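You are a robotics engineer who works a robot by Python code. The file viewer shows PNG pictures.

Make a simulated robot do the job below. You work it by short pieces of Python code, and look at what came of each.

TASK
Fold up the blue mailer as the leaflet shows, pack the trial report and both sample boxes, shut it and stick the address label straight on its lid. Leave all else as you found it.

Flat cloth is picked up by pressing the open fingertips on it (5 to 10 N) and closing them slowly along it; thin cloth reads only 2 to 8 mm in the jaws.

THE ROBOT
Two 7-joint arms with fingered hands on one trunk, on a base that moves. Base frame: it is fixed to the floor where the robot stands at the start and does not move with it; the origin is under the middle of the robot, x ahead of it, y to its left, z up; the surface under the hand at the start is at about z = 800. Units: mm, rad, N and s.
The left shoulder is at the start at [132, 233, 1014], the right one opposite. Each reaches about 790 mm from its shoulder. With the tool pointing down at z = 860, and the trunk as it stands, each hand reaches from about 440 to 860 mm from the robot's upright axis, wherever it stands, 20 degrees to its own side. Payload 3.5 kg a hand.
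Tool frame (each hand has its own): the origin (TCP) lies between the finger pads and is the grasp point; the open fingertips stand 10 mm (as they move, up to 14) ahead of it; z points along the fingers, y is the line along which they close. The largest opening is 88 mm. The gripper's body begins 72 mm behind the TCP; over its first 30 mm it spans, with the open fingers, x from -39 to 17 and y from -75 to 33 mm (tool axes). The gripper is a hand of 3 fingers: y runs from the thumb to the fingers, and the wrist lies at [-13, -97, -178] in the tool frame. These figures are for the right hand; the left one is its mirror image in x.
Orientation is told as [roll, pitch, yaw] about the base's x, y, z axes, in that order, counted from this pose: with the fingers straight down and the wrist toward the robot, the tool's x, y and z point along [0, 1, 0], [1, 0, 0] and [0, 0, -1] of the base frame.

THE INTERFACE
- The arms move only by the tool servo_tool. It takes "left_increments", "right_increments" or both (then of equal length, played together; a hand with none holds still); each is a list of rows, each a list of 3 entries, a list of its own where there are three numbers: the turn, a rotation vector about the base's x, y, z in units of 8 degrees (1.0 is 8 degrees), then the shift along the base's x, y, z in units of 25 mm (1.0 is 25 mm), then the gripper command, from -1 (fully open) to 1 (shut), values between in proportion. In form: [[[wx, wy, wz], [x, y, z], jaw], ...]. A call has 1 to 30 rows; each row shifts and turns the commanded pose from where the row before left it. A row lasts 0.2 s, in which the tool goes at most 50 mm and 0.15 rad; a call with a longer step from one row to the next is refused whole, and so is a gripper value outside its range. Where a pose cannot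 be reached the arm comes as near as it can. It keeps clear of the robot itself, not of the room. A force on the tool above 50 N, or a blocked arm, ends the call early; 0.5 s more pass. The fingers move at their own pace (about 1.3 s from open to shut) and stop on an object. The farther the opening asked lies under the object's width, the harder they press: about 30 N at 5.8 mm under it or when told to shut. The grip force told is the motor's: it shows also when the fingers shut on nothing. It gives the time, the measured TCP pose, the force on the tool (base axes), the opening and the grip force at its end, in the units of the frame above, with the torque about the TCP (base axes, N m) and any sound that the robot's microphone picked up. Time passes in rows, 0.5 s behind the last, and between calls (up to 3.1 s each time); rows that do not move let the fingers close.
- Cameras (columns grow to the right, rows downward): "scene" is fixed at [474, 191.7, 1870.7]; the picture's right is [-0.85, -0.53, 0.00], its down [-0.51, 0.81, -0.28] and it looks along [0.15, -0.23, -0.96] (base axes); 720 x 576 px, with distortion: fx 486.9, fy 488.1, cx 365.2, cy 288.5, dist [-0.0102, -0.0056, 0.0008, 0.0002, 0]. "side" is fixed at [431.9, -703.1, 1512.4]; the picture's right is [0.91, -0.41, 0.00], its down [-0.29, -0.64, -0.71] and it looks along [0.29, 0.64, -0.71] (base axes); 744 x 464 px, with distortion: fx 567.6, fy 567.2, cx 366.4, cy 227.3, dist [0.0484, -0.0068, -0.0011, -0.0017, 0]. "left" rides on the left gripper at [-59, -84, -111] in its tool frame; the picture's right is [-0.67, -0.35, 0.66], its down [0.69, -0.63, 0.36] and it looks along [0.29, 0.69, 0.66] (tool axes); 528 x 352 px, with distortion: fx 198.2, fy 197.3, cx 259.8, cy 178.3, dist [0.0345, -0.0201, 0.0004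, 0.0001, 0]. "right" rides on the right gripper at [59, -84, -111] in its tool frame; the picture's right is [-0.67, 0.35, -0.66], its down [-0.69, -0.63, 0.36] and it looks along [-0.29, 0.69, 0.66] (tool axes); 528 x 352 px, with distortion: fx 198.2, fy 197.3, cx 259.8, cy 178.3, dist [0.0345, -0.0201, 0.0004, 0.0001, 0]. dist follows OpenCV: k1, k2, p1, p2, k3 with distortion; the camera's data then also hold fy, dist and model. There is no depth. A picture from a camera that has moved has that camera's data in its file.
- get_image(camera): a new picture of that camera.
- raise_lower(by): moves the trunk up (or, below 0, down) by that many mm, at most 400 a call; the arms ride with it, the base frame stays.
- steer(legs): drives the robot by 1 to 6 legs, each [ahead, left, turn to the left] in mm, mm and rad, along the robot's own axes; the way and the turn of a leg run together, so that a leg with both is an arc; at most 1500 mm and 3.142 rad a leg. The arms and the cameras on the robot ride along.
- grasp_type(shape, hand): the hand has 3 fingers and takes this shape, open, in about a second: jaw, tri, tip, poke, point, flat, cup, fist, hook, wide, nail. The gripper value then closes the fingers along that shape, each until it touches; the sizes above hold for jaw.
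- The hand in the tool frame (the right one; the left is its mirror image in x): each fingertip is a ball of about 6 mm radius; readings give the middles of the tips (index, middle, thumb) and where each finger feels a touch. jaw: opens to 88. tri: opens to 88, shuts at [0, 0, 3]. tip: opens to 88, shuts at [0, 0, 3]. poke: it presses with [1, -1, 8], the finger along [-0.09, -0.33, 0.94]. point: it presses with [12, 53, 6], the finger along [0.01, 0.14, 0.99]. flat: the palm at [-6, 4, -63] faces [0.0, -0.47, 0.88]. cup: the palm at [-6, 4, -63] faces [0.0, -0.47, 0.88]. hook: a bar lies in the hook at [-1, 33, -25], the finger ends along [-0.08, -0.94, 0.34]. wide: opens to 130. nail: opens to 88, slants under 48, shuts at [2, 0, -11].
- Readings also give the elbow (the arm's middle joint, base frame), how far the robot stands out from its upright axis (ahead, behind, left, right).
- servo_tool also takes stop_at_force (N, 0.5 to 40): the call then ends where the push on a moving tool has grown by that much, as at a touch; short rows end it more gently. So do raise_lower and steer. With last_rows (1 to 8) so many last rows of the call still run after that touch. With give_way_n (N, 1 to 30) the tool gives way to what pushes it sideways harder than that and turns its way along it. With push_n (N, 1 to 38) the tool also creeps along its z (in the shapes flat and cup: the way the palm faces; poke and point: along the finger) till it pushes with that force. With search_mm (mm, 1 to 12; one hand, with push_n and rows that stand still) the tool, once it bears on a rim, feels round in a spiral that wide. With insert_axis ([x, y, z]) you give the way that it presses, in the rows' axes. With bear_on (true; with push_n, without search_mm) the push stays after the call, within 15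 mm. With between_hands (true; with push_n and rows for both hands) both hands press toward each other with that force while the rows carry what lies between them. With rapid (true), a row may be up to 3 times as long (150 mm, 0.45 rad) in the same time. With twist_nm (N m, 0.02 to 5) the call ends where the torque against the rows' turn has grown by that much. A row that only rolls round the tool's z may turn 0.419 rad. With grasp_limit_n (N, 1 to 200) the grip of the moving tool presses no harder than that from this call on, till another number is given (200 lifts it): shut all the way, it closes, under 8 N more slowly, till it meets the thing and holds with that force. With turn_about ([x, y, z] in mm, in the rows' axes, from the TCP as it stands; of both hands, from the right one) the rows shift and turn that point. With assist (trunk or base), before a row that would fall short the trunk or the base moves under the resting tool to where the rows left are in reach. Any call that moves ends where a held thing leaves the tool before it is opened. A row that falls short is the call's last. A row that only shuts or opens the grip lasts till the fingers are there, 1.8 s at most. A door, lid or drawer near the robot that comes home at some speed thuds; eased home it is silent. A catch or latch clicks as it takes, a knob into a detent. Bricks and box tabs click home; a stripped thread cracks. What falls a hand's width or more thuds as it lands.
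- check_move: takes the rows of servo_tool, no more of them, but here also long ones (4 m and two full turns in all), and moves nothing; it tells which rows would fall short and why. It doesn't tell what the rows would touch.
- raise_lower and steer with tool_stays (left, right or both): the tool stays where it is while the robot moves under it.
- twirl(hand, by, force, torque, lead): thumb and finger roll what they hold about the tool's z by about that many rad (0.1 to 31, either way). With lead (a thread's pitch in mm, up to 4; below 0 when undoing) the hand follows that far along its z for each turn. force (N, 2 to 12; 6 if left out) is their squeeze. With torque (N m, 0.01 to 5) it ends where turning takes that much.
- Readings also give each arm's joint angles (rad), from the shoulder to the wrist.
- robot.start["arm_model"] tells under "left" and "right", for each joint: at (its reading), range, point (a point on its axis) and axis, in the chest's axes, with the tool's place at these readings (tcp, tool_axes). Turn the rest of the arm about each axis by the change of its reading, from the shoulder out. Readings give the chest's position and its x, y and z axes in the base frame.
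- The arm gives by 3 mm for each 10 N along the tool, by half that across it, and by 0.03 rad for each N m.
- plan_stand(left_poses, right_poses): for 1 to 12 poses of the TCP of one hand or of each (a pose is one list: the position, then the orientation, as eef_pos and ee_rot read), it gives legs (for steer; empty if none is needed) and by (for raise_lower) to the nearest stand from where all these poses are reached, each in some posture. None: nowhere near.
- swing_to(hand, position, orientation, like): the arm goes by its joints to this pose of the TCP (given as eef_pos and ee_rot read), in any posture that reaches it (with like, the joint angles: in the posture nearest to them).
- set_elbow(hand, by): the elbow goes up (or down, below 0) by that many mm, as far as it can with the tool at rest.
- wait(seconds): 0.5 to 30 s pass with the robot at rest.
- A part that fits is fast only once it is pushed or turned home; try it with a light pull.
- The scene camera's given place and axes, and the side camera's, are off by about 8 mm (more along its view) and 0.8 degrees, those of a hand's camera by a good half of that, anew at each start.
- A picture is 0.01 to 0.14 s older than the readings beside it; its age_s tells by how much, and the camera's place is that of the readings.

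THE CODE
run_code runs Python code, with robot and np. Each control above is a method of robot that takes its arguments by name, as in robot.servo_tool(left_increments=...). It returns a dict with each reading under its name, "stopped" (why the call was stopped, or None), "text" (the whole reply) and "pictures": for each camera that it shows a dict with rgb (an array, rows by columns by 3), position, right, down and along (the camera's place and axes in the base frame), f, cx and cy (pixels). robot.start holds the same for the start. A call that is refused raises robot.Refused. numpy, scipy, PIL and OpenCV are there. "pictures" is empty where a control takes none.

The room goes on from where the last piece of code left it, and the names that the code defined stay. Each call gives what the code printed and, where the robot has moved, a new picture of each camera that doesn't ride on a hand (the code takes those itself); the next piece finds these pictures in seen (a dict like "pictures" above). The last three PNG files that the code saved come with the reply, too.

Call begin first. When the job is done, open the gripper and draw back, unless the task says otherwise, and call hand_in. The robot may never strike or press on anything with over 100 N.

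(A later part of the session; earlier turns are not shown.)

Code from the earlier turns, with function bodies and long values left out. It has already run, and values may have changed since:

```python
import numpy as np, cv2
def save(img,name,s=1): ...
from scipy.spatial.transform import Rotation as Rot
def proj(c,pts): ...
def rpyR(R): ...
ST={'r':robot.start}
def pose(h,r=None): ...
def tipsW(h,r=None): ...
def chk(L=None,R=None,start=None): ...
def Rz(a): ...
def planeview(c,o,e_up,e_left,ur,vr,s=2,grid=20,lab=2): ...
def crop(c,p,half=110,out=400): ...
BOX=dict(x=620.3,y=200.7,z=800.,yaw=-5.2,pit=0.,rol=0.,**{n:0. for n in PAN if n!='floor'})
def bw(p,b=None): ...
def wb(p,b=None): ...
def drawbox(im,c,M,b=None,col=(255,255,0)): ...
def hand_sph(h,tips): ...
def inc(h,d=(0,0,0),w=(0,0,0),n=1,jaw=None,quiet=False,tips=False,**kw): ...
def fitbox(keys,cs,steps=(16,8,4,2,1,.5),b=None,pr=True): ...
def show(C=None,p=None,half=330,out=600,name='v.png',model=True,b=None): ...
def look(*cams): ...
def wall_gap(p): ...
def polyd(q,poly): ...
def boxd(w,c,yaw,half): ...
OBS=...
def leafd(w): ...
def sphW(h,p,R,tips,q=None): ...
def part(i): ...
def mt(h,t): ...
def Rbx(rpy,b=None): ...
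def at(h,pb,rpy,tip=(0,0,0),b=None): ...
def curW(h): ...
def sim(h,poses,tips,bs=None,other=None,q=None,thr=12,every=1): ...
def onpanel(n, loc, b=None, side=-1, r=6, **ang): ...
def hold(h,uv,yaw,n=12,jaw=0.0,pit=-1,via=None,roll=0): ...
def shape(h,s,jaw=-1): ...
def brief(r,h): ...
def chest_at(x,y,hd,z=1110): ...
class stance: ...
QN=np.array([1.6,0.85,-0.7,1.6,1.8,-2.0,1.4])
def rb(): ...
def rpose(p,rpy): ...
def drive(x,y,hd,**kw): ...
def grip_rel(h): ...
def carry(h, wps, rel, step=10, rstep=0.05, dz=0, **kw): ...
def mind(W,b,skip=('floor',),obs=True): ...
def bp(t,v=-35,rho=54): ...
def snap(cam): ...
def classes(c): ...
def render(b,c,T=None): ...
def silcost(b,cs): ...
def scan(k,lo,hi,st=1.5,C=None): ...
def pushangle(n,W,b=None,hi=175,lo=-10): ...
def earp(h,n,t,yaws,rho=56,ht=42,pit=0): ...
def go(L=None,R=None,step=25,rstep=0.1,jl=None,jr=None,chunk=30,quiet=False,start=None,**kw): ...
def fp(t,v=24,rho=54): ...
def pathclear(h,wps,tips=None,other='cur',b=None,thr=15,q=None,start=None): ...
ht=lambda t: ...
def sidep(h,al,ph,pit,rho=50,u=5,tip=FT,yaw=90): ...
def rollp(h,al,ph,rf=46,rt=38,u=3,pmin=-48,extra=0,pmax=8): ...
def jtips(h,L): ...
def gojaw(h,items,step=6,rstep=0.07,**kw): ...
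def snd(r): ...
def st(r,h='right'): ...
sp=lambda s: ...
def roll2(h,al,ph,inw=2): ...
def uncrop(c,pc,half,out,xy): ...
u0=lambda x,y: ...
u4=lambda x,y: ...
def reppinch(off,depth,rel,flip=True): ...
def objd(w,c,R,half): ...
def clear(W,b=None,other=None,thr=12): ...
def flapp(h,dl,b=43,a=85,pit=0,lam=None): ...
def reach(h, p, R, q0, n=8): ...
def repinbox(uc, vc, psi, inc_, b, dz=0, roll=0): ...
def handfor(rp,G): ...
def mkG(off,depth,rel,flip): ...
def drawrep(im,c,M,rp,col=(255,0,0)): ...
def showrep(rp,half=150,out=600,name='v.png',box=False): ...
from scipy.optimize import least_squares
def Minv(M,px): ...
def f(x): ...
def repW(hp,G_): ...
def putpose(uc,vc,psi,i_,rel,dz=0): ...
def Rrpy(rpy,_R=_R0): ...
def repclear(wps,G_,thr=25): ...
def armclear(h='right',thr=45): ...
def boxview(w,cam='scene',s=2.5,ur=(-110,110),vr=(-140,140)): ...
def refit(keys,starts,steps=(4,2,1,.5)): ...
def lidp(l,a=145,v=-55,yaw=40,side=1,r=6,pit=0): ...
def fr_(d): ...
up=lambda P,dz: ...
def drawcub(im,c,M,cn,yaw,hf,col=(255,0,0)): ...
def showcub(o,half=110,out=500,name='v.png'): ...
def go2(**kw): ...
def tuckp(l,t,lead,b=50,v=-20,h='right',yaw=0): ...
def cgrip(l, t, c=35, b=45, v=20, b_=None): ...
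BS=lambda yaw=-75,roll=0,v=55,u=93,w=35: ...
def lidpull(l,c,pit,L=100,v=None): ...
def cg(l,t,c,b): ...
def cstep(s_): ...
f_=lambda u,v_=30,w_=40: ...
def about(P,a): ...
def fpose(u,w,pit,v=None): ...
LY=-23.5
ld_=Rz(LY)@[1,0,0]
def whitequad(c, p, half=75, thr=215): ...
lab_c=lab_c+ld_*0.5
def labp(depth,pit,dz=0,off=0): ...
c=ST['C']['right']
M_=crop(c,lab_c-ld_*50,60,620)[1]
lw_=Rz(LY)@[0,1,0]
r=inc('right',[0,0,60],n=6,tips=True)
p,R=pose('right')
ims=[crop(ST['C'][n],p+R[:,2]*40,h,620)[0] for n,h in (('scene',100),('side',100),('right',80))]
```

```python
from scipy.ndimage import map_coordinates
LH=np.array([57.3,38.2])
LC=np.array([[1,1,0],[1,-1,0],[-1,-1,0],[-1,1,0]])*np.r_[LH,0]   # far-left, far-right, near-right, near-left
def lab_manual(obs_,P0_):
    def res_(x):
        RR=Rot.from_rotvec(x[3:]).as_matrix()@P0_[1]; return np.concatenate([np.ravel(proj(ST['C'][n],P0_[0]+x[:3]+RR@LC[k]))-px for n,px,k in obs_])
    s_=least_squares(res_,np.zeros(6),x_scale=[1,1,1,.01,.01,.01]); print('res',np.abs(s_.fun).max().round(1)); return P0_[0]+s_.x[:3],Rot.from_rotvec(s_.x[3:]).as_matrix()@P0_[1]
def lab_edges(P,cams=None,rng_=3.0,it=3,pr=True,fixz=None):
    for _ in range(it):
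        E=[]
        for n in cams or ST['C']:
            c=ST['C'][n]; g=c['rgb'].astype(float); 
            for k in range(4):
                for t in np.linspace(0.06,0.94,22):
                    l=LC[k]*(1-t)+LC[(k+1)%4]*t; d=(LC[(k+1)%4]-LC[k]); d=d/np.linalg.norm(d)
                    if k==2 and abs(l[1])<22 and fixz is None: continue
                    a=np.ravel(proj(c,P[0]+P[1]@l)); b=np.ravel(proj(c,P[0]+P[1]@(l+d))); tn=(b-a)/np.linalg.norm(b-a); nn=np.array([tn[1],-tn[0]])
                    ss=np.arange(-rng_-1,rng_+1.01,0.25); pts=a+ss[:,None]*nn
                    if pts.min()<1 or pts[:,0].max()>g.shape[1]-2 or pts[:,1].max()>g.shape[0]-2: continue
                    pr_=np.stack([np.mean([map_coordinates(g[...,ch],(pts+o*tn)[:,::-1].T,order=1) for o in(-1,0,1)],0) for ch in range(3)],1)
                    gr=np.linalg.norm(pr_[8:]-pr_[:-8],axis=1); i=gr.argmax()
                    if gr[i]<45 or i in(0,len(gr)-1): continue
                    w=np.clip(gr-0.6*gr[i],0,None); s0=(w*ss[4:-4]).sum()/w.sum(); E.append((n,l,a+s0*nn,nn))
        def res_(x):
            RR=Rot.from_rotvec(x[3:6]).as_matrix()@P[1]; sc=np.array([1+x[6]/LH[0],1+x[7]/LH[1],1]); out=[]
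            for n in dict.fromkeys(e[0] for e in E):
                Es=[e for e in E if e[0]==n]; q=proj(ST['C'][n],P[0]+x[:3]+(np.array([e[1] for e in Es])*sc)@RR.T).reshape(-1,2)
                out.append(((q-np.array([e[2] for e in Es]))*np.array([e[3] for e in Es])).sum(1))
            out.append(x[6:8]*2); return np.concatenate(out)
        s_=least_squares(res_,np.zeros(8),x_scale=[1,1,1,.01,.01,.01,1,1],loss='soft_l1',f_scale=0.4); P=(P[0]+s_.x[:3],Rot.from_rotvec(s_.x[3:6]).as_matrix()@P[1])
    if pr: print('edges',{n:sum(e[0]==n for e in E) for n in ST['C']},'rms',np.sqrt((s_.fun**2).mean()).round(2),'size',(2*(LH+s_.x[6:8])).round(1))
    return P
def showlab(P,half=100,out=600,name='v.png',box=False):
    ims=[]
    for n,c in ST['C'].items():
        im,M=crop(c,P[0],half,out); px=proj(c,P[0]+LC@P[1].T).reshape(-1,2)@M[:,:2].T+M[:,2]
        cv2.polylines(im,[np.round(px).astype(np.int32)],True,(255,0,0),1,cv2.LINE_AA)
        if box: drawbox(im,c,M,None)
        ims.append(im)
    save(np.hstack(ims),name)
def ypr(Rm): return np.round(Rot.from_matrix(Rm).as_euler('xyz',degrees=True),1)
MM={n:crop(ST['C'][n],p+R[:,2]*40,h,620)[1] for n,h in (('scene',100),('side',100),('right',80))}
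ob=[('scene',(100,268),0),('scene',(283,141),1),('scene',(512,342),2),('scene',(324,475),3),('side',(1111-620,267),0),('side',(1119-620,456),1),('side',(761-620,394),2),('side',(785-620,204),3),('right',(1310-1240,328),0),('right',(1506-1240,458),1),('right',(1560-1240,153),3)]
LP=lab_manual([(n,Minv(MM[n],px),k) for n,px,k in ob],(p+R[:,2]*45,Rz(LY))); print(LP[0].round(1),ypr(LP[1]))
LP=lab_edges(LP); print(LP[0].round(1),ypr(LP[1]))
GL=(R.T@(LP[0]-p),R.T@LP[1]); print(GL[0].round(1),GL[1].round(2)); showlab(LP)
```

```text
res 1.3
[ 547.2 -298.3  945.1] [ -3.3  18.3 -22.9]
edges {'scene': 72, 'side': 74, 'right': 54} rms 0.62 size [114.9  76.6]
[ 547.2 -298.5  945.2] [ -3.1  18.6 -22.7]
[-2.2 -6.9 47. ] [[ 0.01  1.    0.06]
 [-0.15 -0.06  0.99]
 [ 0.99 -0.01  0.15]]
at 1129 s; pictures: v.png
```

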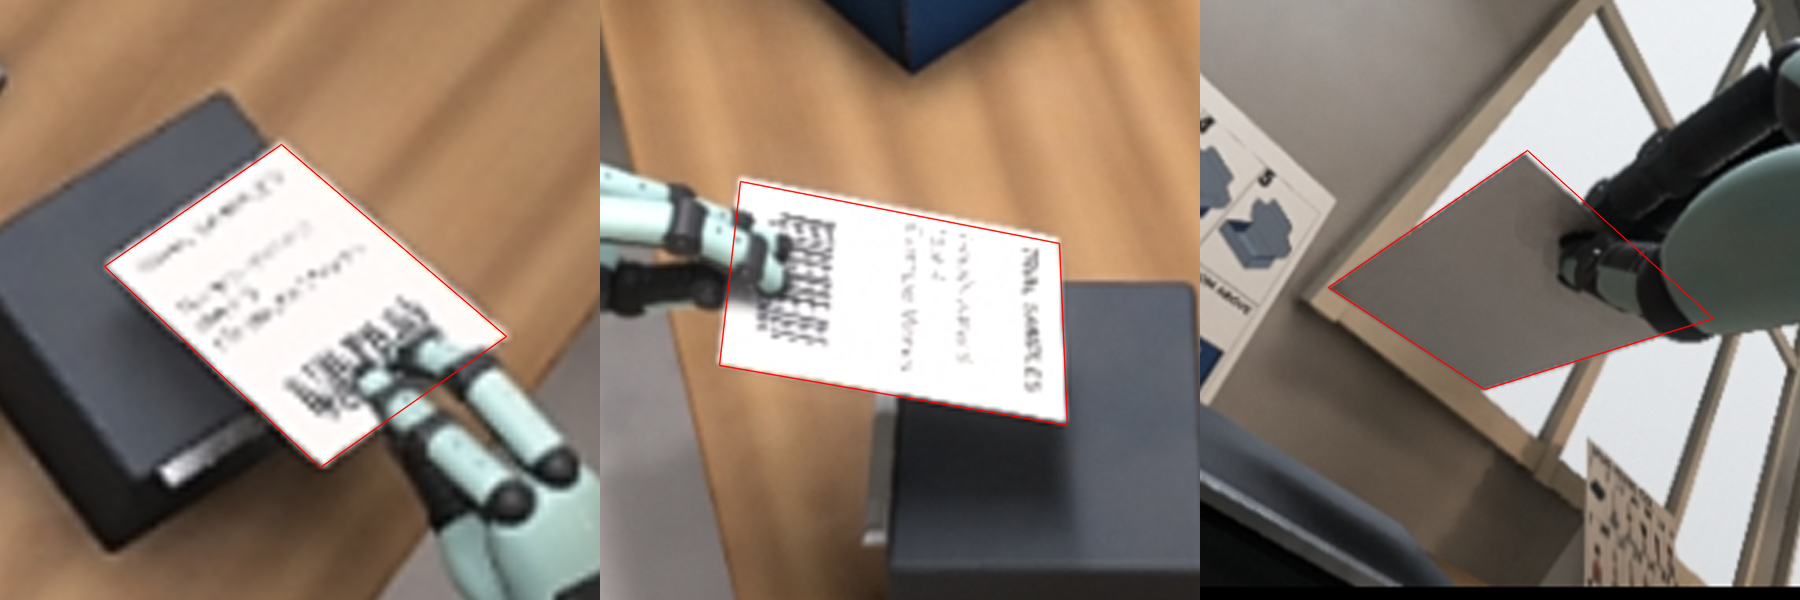

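```python
r=shape('left','poke',jaw=-1); TP=r['left_fingertips']; print(TP,r['left_grip_width'])
BOX.update(B=92,lid=88.5,F=85)
UC,VC,WL=-2.0,-20.,76.8
def labtarget(inc_,dz=0,du=0,dv=0,dyaw=0):
    Rl=Rz(dyaw)@Rot.from_euler('y',inc_,degrees=True).as_matrix(); far=np.array([UC+LH[0]+du,VC+dv,WL+dz])
    return bw(far-Rl@[LH[0],0,0]),Rz(BOX['yaw'])@Rl
def handlab(P): Rh=P[1]@GL[1].T; return P[0]-Rh@GL[0],Rh
for i_ in (22,26,30):
    P=handlab(labtarget(i_)); print(i_,wb(P[0]).round(),np.degrees(rpyR(Rz(-BOX['yaw'])@P[1])).round(),clear(sphW('right',*P,jtips('right',11)),None,None,25),clear(sphW('right',*P,jtips('right',24)),None,None,25))
PK=(1,-1,2.5)
pin=lambda w,yaw=-70,pit=-10,u=None,v=None: at('left',(UC+LH[0]-4 if u is None else u,VC if v is None else v,w),(0,pit,yaw),PK)
PR=handlab(labtarget(28))
for S_ in [(40,-110,10,1110),(80,-110,10,1110),(60,-110,10,1040),(80,-110,15,1040),(40,-110,5,1040)]:
    with stance(*S_):
        q,e,pts,m=reach('right',*PR,QN.copy(),16); Wr=sphW('right',*PR,jtips('right',11),q); out=['R %s j%d:%.2f elb%s %s'%('FAIL' if e>3e-3 else 'ok',m.argmin()+1,m.min(),pts[3].round(),clear(Wr,None,None,20))]
        for yw in (-70,-50):
            q,e,pts,m=reach('left',*pin(86,yw),QN.copy(),16); out.append('L%d %s j%d:%.2f gap%d %s'%(yw,'FAIL' if e>3e-3 else 'ok',m.argmin()+1,m.min(),wall_gap(pts[3]),clear(sphW('left',*pin(86,yw),TP,q),None,Wr,20)))
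        print(S_,out)
```

```text
[[-1.3, 3.8, 3.8], [7.1, -2.7, -35.2], [-8.0, 0.8, -33.0]] 0.0
22 [-42. -17. 116.] [ 13. -76. -14.] {'F': 'thumb17', 'lid': 'thumb18', 'tuck': 'thumb18'} {'F': 'thumb14', 'lid': 'thumb15', 'tuck': 'thumb15'}
26 [-39. -17. 123.] [ 10. -72. -11.] {} {'F': 'thumb24', 'lid': 'thumb24', 'tuck': 'thumb24'}
30 [-35. -17. 129.] [  7. -68.  -9.] {} {}
(40, -110, 10, 1110) ['R ok j2:0.79 elb[ 409. -327.  922.] {}', "L-70 ok j4:0.75 gap342 {'B': 'idx20', 'lid': 'idx2'}", "L-50 ok j2:0.85 gap316 {'B': 'idx18', 'lid': 'idx2', 'OTHER': 'cam3'}"]
(80, -110, 10, 1110) ["R ok j7:0.78 elb[ 449. -330.  921.] {'disp': 'arm12', 'label': 'arm1'}", "L-70 ok j2:0.87 gap304 {'B': 'idx20', 'lid': 'idx2'}", "L-50 ok j2:0.94 gap285 {'B': 'idx18', 'lid': 'idx2', 'OTHER': 'cam3'}"]
(60, -110, 10, 1040) ["R ok j4:0.60 elb[ 479. -329.  879.] {'disp': 'arm-31', 'label': 'arm-42'}", "L-70 ok j2:0.93 gap293 {'B': 'idx20', 'lid': 'idx2'}", "L-50 ok j2:1.00 gap277 {'B': 'idx18', 'lid': 'idx2', 'OTHER': 'cam3'}"]
(80, -110, 15, 1040) ["R ok j4:0.46 elb[ 516. -323.  878.] {'disp': 'arm-58', 'label': 'arm-59'}", "L-70 ok j2:0.84 gap292 {'B': 'idx20', 'lid': 'idx2'}", "L-50 ok j2:0.91 gap276 {'B': 'idx18', 'lid': 'idx2', 'OTHER': 'cam3'}"]
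(40, -110, 5, 1040) ["R ok j4:0.75 elb[ 442. -331.  882.] {'disp': 'arm4', 'label': 'arm-10'}", "L-70 ok j2:1.02 gap295 {'B': 'idx20', 'lid': 'idx2'}", "L-50 ok j4:1.07 gap278 {'B': 'idx18', 'lid': 'idx2', 'OTHER': 'cam3'}"]
at 1131 s; pictures: scene, side
```

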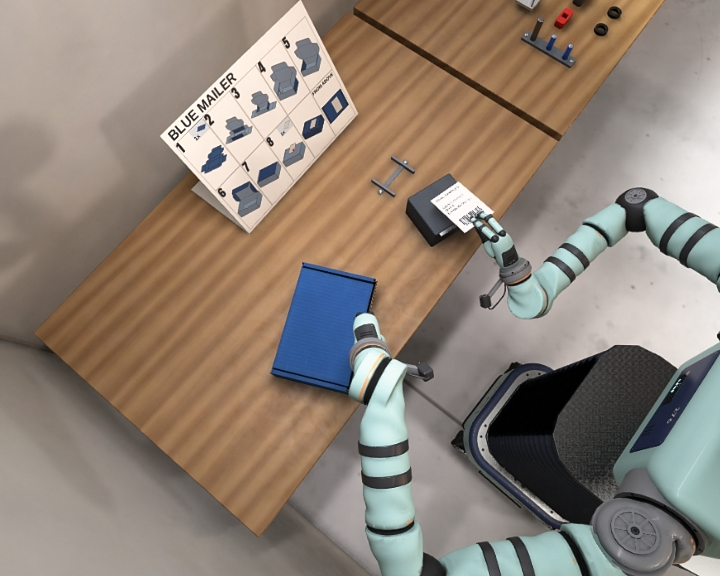

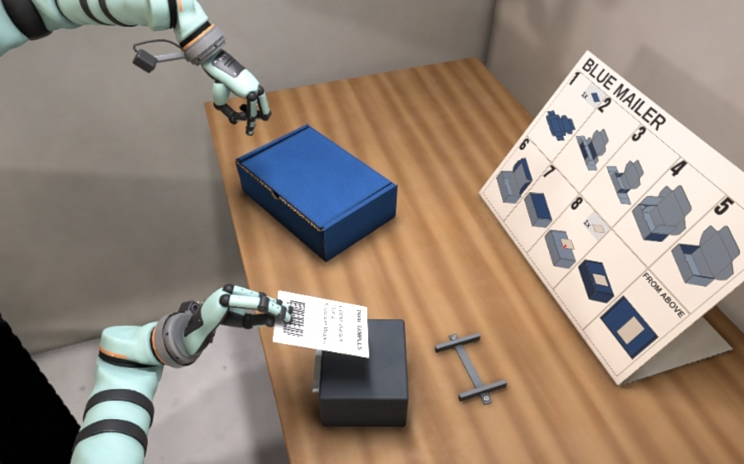

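```python
OBS.pop('label',None); PK=(1.3,3.8,3.8)
r=go(L=(np.array([610,220,1000.]),(0,0,-45)),chunk=4)
p,R=pose('right')
w1=(p+[10,20,35],R); w2=(np.array([575,-110,990.]),Rz(25)@R)
o=pathclear('right',[w1,w2],thr=30); res=chk(R=[w1,w2])
r=go(R=[w1,w2],step=18,rstep=0.06)
r=drive(50,-105,8,tool_stays='both')
wps=[handlab(labtarget(21,dz=70)),handlab(labtarget(21,dz=25))]
o=pathclear('right',wps,thr=30); res=chk(R=wps)
if 'every row' in res['text']:
    r=go(R=wps,step=14,rstep=0.05); print(armclear(thr=50),r['right_joint angles'],brief(r,'right'))
look('scene','side','right','left')
p,R=pose('right'); LP=lab_edges((p+R@GL[0],R@GL[1]),cams=('scene','side','right','left')); print(wb(LP[0]).round(1),ypr(Rz(-BOX['yaw'])@LP[1]),(R.T@(LP[0]-p)).round(1))
showlab(LP,half=150,out=470)
```

```text
L [609.5 220.4 999.7] [  0.2  -0.1 -45.4] F [ 0.5 -0.6  0.2] w 0.0 g 0.0 elb [ 273.  350. 1114.] gap 206
  > right_touch: [[4.7, -0.4, 3.4], [-9.2, -0.4, 3.0], [0.6, -1.6, 2.2]]
right path: {} joint (0.47, 7)  
every row is in reach
right fingertips at the last pose, as now bent (base frame): [[578.0, -105.0, 990.0], [579.0, -119.0, 991.0], [575.0, -111.0, 983.0]]
R [ 574.  -110.3  988. ] [  1.4 -80.2   0.3] F [ 1.1  0.4 -0.6] w 0.0 g 15.6 elb [ 294. -385. 1022.] 
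  > right_touch: [[5.0, -1.2, 3.5], [-9.1, 0.1, 3.4], [0.2, -1.1, 2.2]]
[45.5, -103.3, 0.137] [641.0, 260.0, 517.0, 417.0]
L [ 611.9  216.5 1000.6] [  0.    0.  -45.4] F [ 0.3 -0.5 -0.3] w 0.0 g 0.1 elb [ 287.  374. 1102.] gap 181
R [ 574.5 -112.8  987.8] [  1.1 -79.9   0.6] F [-0.5  0.   0.3] w 0.0 g 16.2 elb [ 418. -414.  976.] 
  > right_touch: [[3.9, -0.6, 2.6], [-8.8, -0.9, 2.1], [0.0, -1.3, 1.6]]
right path: {} joint (0.39, 7)  
every row is in reach
right fingertips at the last pose, as now bent (base frame): [[633.0, 30.0, 941.0], [637.0, 18.0, 941.0], [632.0, 26.0, 934.0]]
R [630.7  26.  939.2] [ 13.4 -77.2   4.7] F [ 0.   0.2 -0.2] w 0.0 g 16.2 elb [ 436. -314.  989.] 
  > right_touch: [[4.8, -1.1, 2.4], [-10.5, 0.4, 3.6], [0.6, -2.3, 1.2]]
{'F': 'thumb39', 'lid': 'thumb40', 'tuck': 'thumb40', 'table': 'wrist41'} [1.306, 0.398, -1.555, 1.545, -0.311, -1.843, 2.604] F [ 0.1  0.2 -0.2]  [[4.8, -1.1, 2.4], [-10.5, 0.4, 3.6], [0.6, -2.3, 1.2]]
edges {'scene': 74, 'side': 68, 'right': 66, 'left': 74} rms 0.5 size [114.9  76.5]
[ -0.2 -20.  121.1] [-2.7 21.6  0. ] [-3.2 -8.4 45. ]
at 1145 s; pictures: scene, side, v.png
```

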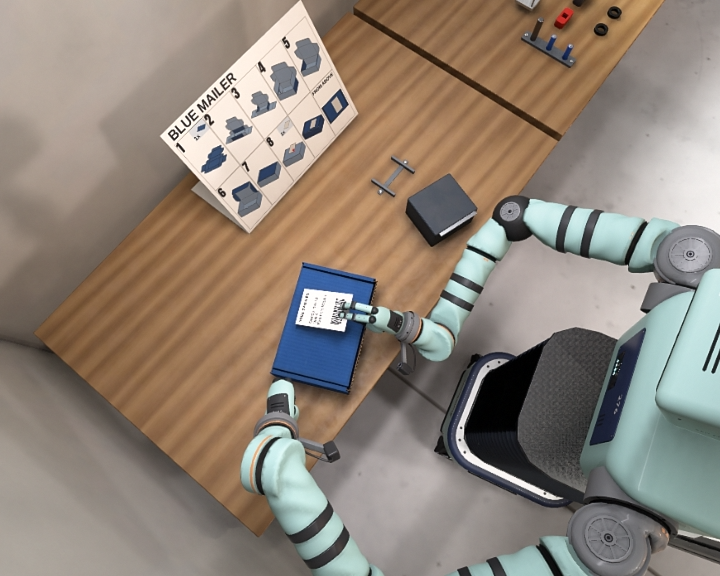

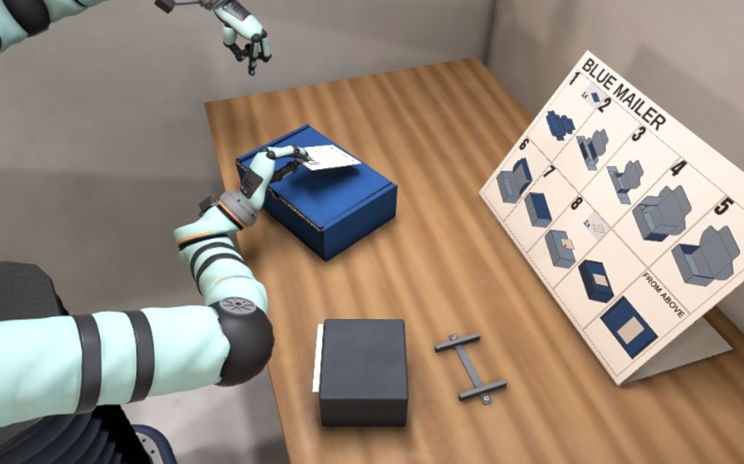

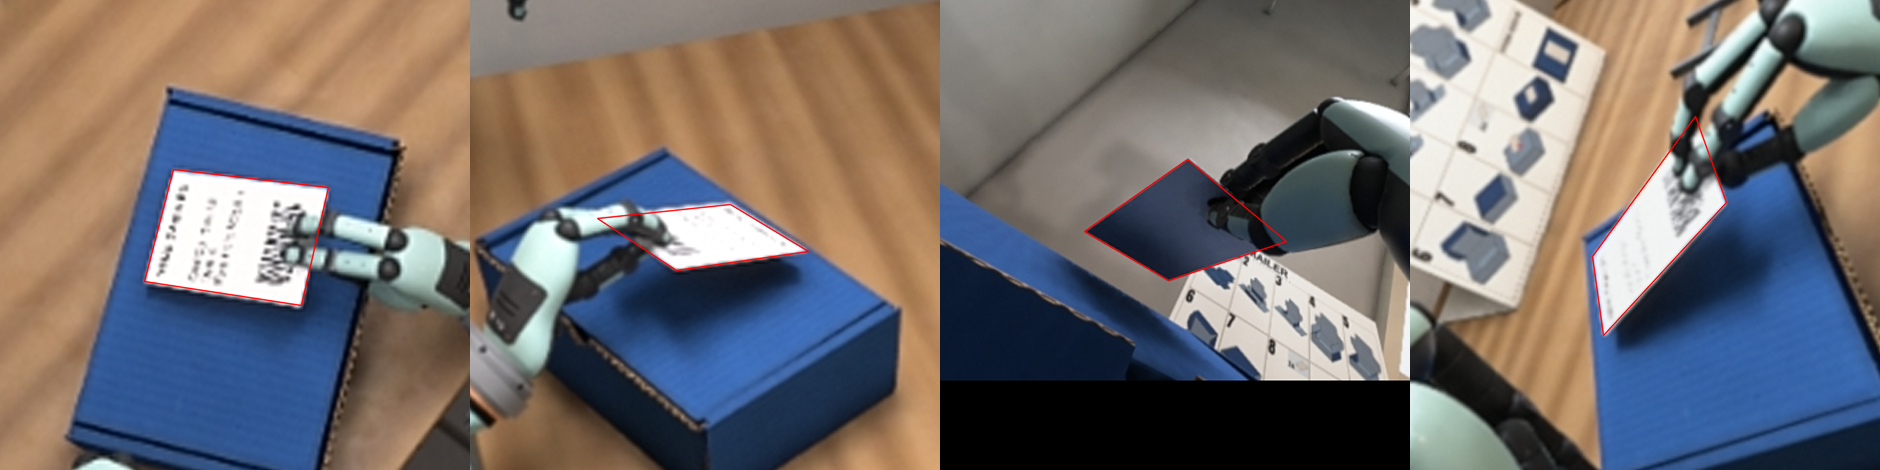

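```python
def lidlines(cam='scene',w=77,pr=True):
    s=4; im=planeview(ST['C'][cam],bw([0,0,w]),Rz(BOX['yaw'])[:,0],Rz(BOX['yaw'])[:,1],(-110,110),(-140,140),s=s,grid=0).astype(float)
    U=110-np.arange(im.shape[0])/s; V=140-np.arange(im.shape[1])/s; out={}
    g=im.sum(2)
    for nm,v0 in (('left gap',113),('right gap',-113)):
        pts=[]
        for u in np.arange(-66,70,4):
            i=int((110-u)*s); sel=np.abs(V-v0)<7; row=g[i-6:i+7,sel].mean(0); wgt=np.clip(row.min()+0.5*(np.median(row[[0,1,-2,-1]])-row.min())-row,0,None)
            if wgt.sum()>0: pts.append((u,(wgt*V[sel]).sum()/wgt.sum()))
        pts=np.array(pts); k=np.polyfit(*pts.T,1); out[nm]=(round(np.degrees(k[0]),2),round(k[1],1),round(np.std(pts[:,1]-np.polyval(k,pts[:,0])),2))
    bl=im[...,2]-im[...,0]; pts=[]
    for v in np.arange(-100,101,5):
        j=int((140-v)*s); sel=np.abs(U-80)<14; col=bl[sel,j-6:j+7].mean(1); d=np.clip(np.diff(col),0,None); d=np.clip(d-0.5*d.max(),0,None); pts.append((v,(d*U[sel][1:]).sum()/d.sum()))
    pts=np.array(pts); k=np.polyfit(*pts.T,1); out['back']=(round(-np.degrees(k[0]),2),round(k[1],1),round(np.std(pts[:,1]-np.polyval(k,pts[:,0])),2))
    if pr: print(cam,{a:tuple(map(float,b)) for a,b in out.items()})
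    return out
lidlines('scene'); lidlines('side')
save(np.hstack([boxview(77,s=3),boxview(77,'side',s=3)]),'a.png')
```

```text
scene {'left gap': (-0.26, 115.0, 0.12), 'right gap': (-0.49, -110.3, 0.1), 'back': (-0.24, 76.9, 0.1)}
side {'left gap': (0.4, 116.2, 1.21), 'right gap': (5.7, -116.2, 2.45), 'back': (-0.21, 78.1, 0.49)}
at 1145 s; pictures: a.png
```

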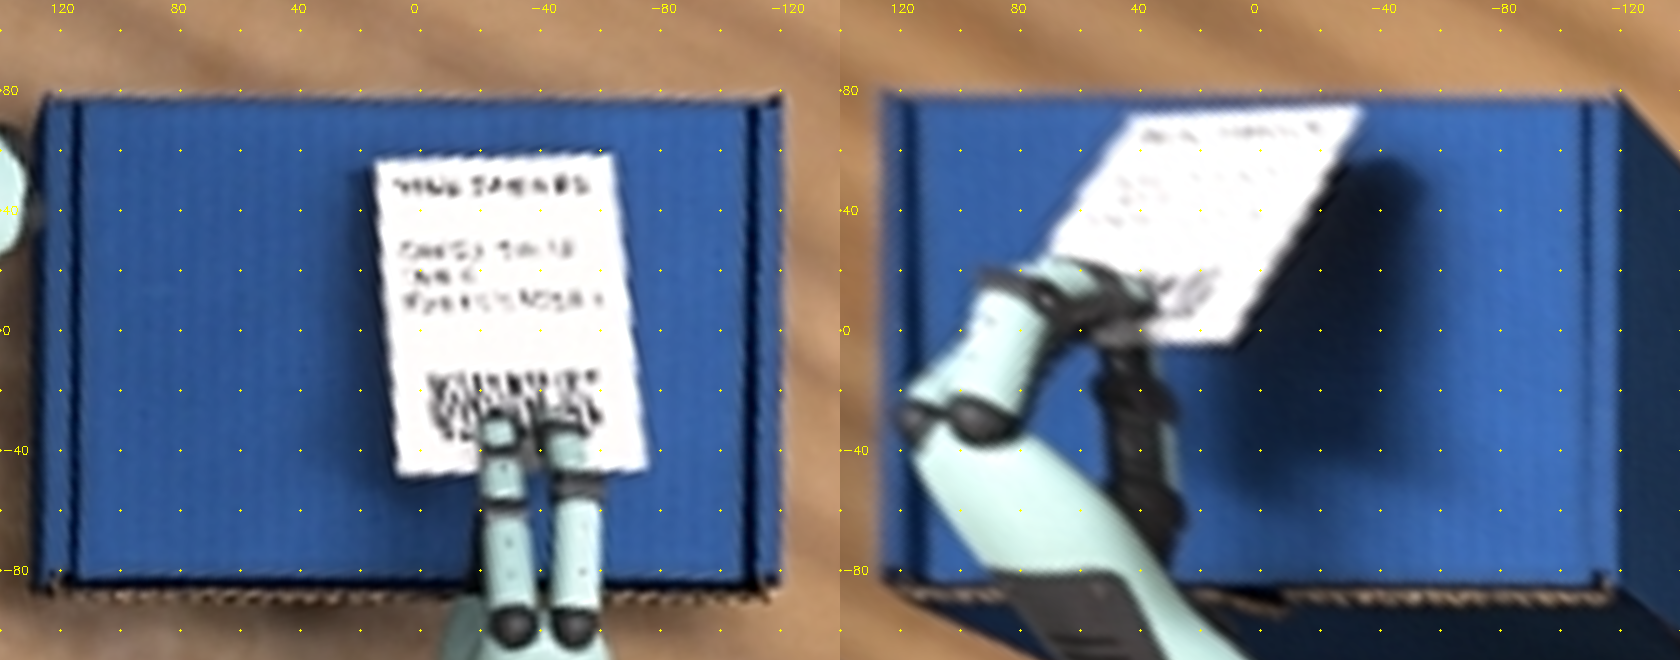

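```python
o_=bw([0,2.3,0]); BOX.update(x=o_[0],y=o_[1],yaw=19.1); UC=-3.0
def relab(cams=('scene','side','right','left')):
    global GL,LP
    look(*cams); p,R=pose('right'); LP=lab_edges((p+R@GL[0],R@GL[1]),cams=cams); GL=(R.T@(LP[0]-p),R.T@LP[1])
    print('corners',np.round([wb(LP[0]+LP[1]@l) for l in LC],1).tolist(),ypr(Rz(-BOX['yaw'])@LP[1]))
p,R=pose('right'); GL=(R.T@(LP[0]-p),R.T@LP[1])
r=go(R=handlab(labtarget(21,dz=7)),step=4,rstep=0.03); relab()
wl=[pin(150,-72,v=70),pin(125,-72,v=0),pin(108,-72)]
o=pathclear('left',wl,thr=30); res=chk(L=wl)
if 'every row' in res['text'] and min([v[0] for v in o.values()]+[99])>8:
    r=go(L=wl,chunk=6,step=18)
relab(); print(wb(tipsW('left')[0]).round(1)); showlab(LP,half=120,out=470)
```

```text
R [630.6  27.3 924.3] [ 24.9 -76.9  -7.6] F [-0.3  0.9 -0.1] w 0.0 g 16.1 elb [ 426. -304.  976.] 
  > right_touch: [[4.7, -2.2, 3.1], [-10.4, 0.6, 2.2], [-0.4, -2.6, 1.5]]
edges {'scene': 74, 'side': 70, 'right': 66, 'left': 73} rms 0.55 size [115.5  76.5]
corners [[55.8, 17.3, 85.2], [56.1, -59.1, 85.6], [-50.7, -59.2, 127.2], [-51.0, 17.2, 126.7]] [-0.4 21.3  0.1]
left path: {'lid': (25, 'idx', '15/15')} joint (0.75, 5)  gap 173
every row is in reach
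left fingertips at the last pose, as now bent (base frame): [[714.0, 58.0, 908.0], [715.0, 72.0, 949.0], [707.0, 63.0, 945.0]]
L [717.2  60.5 909.8] [  0.1  -9.9 -53.1] F [ 0.2 -0.8  0.4] w 0.0 g 0.0 elb [ 371.  241. 1043.] gap 310
  > right_touch: [[5.0, -2.0, 3.1], [-9.7, 0.0, 2.9], [0.2, -2.8, 0.7]]
edges {'scene': 67, 'side': 69, 'right': 50, 'left': 71} rms 0.7 size [114.   76.9]
corners [[53.6, 17.9, 84.4], [54.0, -58.5, 84.0], [-52.5, -59.3, 126.3], [-52.9, 17.1, 126.6]] [ 0.3 21.7  0.4]
[ 49.5 -15.4 107.2]
at 1152 s; pictures: scene, side, v.png
```

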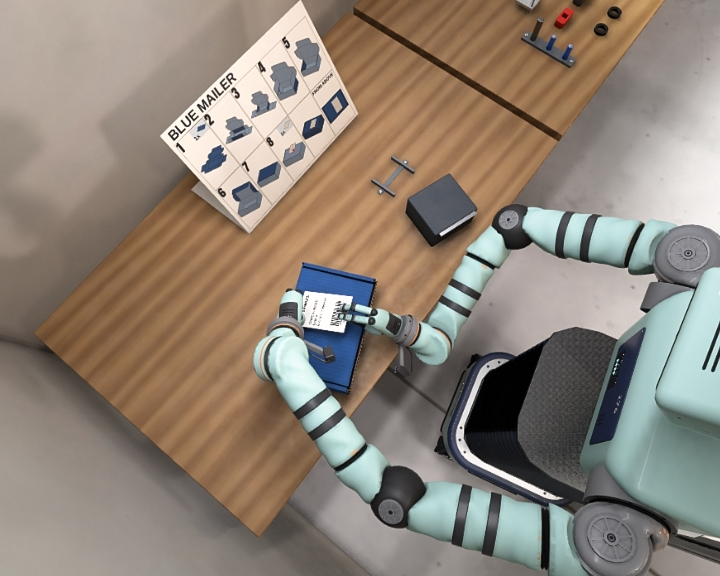

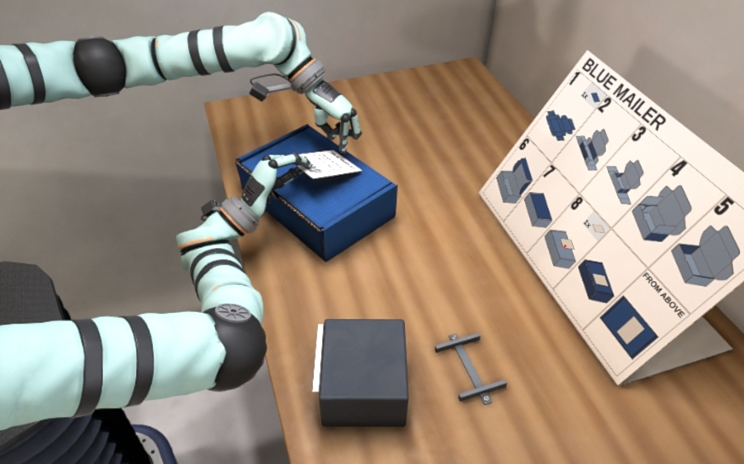

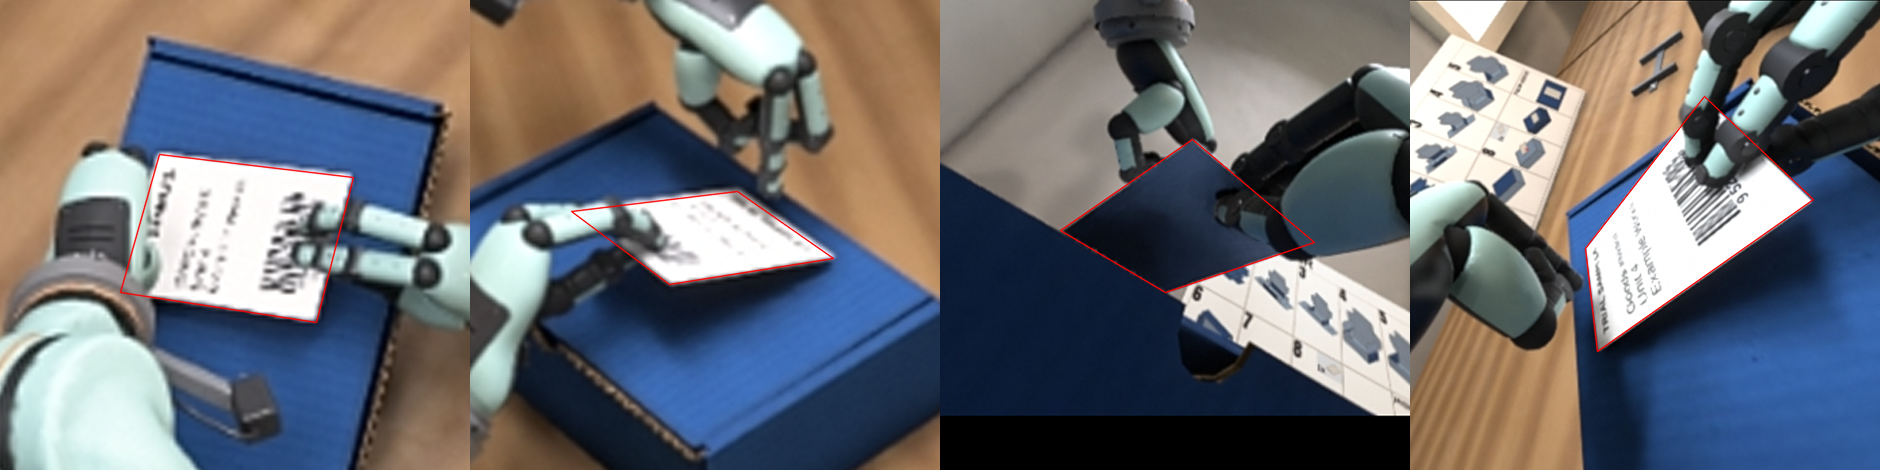

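```python
r=inc('right',(0,0,-7.3),n=5,quiet=True); print(brief(r,'right'),snd(r))
relab(('scene','side','left'))
PK=tuple(np.array(ST['r']['left_fingertips'][0])*[-1,1,1])
uf=np.mean([wb(LP[0]+LP[1]@l)[0] for l in LC[:2]]); print('far edge u',uf)
r=go(L=pin(95,-72,-18,u=uf-8),step=6,quiet=True); print(wb(tipsW('left')[0]).round(1))
r=inc('left',(0,0,-12),n=12,stop_at_force=1.5,quiet=True); print(wb(tipsW('left')[0]).round(1),brief(r,'left'),r['stopped'])
r=inc('left',n=4,push_n=2.5,bear_on=True,quiet=True); print(wb(tipsW('left')[0]).round(1),brief(r,'left'),brief(r,'right'),snd(r))
relab(('scene','side','left')); showlab(LP,half=110,out=600)
```

```text
F [-0.2 -0.5 -0.5]  [[5.2, -2.0, 2.4], [-9.0, 0.1, 2.7], [0.6, -2.1, 1.8]] None
edges {'scene': 67, 'side': 69, 'left': 71} rms 0.73 size [113.5  77.3]
corners [[54.3, 19.4, 79.2], [54.6, -57.0, 78.2], [-52.7, -58.0, 118.4], [-53.0, 18.4, 119.4]] [ 0.8 20.6  0.5]
far edge u 54.47050228270393
[ 44.9 -19.9  95.4]
[ 45.3 -19.7  87.3] F [-0.3  0.2  0.7]  [[-4.4, -2.7, 6.8], -, -] stopped in row 11 (left hand): the force on the tool changed by as much as was asked; the commanded pose now lies on the row's line, as far along as the tool got
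[ 45.4 -21.4  87.2] F [1.3 0.5 2.7]  [[-4.7, 2.8, 9.1], -, -] F [-1.  -1.7 -0.6]  [[4.7, -1.9, 2.7], [-9.4, 1.2, 2.6], [2.0, -1.8, 1.7]] None
edges {'scene': 54, 'side': 61, 'left': 66} rms 0.56 size [113.8  77.4]
corners [[54.5, 19.3, 78.2], [55.2, -57.1, 78.1], [-51.9, -58.1, 118.8], [-52.6, 18.3, 118.9]] [ 0.1 20.8  0.6]
at 1158 s; pictures: scene, side, v.png
```

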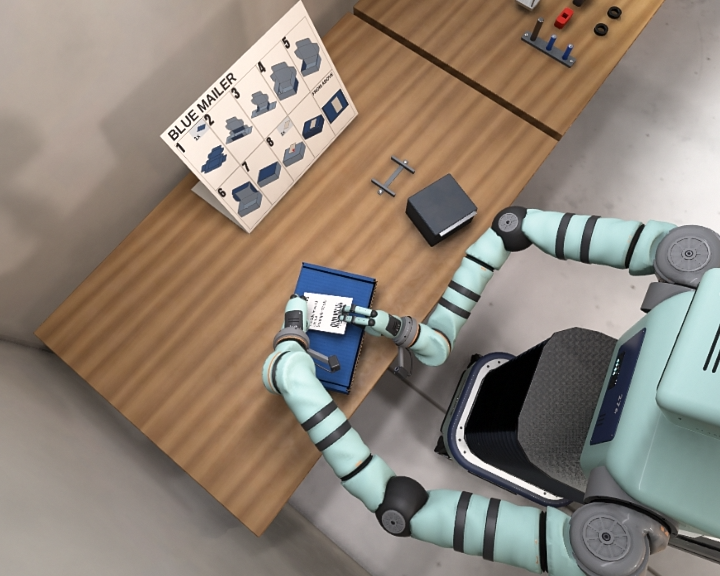

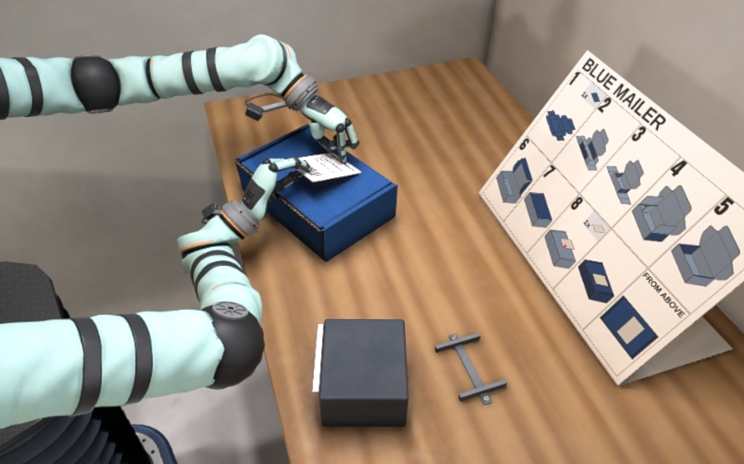

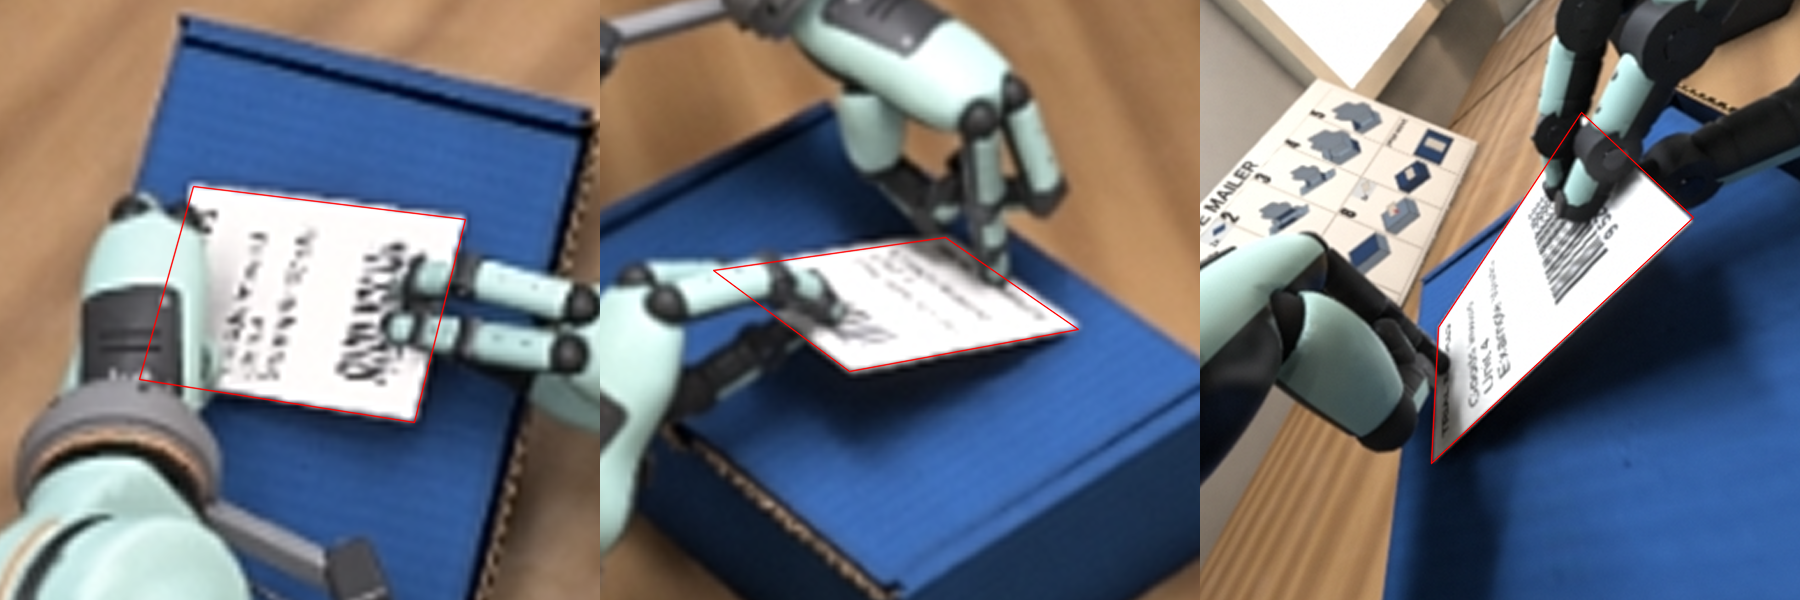

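```python
uu=Rz(BOX['yaw'])@[1,0,0]
r=inc('right',n=2,jaw=0.72,quiet=True); r=inc('right',n=3,quiet=True); print(wb(tipsW('right')[2]).round(1),brief(r,'right'),brief(r,'left'),r['stopped'],armclear(thr=20))
for d,n in ((-uu*5+[0,0,-5],5),(-uu*6+[0,0,-3],5)):
    r=inc('right',d,n=n,quiet=True); print(wb(tipsW('right')[2]).round(1),brief(r,'right'),brief(r,'left'),r['stopped'],snd(r),armclear(thr=20))
look('scene','side','left'); showlab(LP,half=110,out=600,name='a.png')
for d,n in ((-uu*6,5),(-uu*8,5),(-uu*15,5)):
    r=inc('right',d,n=n,quiet=True); print(wb(tipsW('right')[2]).round(1),brief(r,'right'),brief(r,'left'),r['stopped'],snd(r))
look('scene','side','left'); LF=(bw([UC,VC,77.5]),Rz(BOX['yaw'])); showlab(LF,half=110,out=600)
```

```text
[-42.7 -17.2  98.9] F [ 0.5 -0.8  0.3]  F [ 0.8 -0.6  2.9]  [[-4.5, 3.1, 9.1], -, -] None {'F': 'thumb10', 'lid': 'thumb11', 'tuck': 'thumb11'}
[-47.5 -17.5  95.5] F [-1.  -0.4  0.2]  F [ 0.4 -0.3  2.1]  [[-4.5, 1.4, 9.6], -, -] None None {'F': 'thumb6', 'lid': 'thumb8', 'tuck': 'thumb8'}
[-52.6 -17.5  90.9] F [ 0.4 -0.4  0.3]  F [-0.1 -0.1  1.5]  [[-3.5, -1.5, 7.3], -, -] None None {'F': 'thumb3', 'lid': 'thumb4', 'tuck': 'thumb4'}
[-58.7 -16.1  92. ] F [ 0.3 -0.1 -0.1]  F [0.3 1.2 2.9]  [[-3.2, 1.9, 7.9], -, -] None None
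[-66.8 -17.6  91.1] F [-0.6  0.1  0.3]  F [ 1.  -1.5  3.6]  [[-3.9, 4.5, 8.5], -, -] None None
[-80.3 -17.5  94.2] F [-0.3  0.3  0.5]  F [-0.1  0.8  1.8]  [[-3.6, 2.2, 9.6], -, -] None None
at 1168 s; pictures: scene, side, a.png, v.png
```

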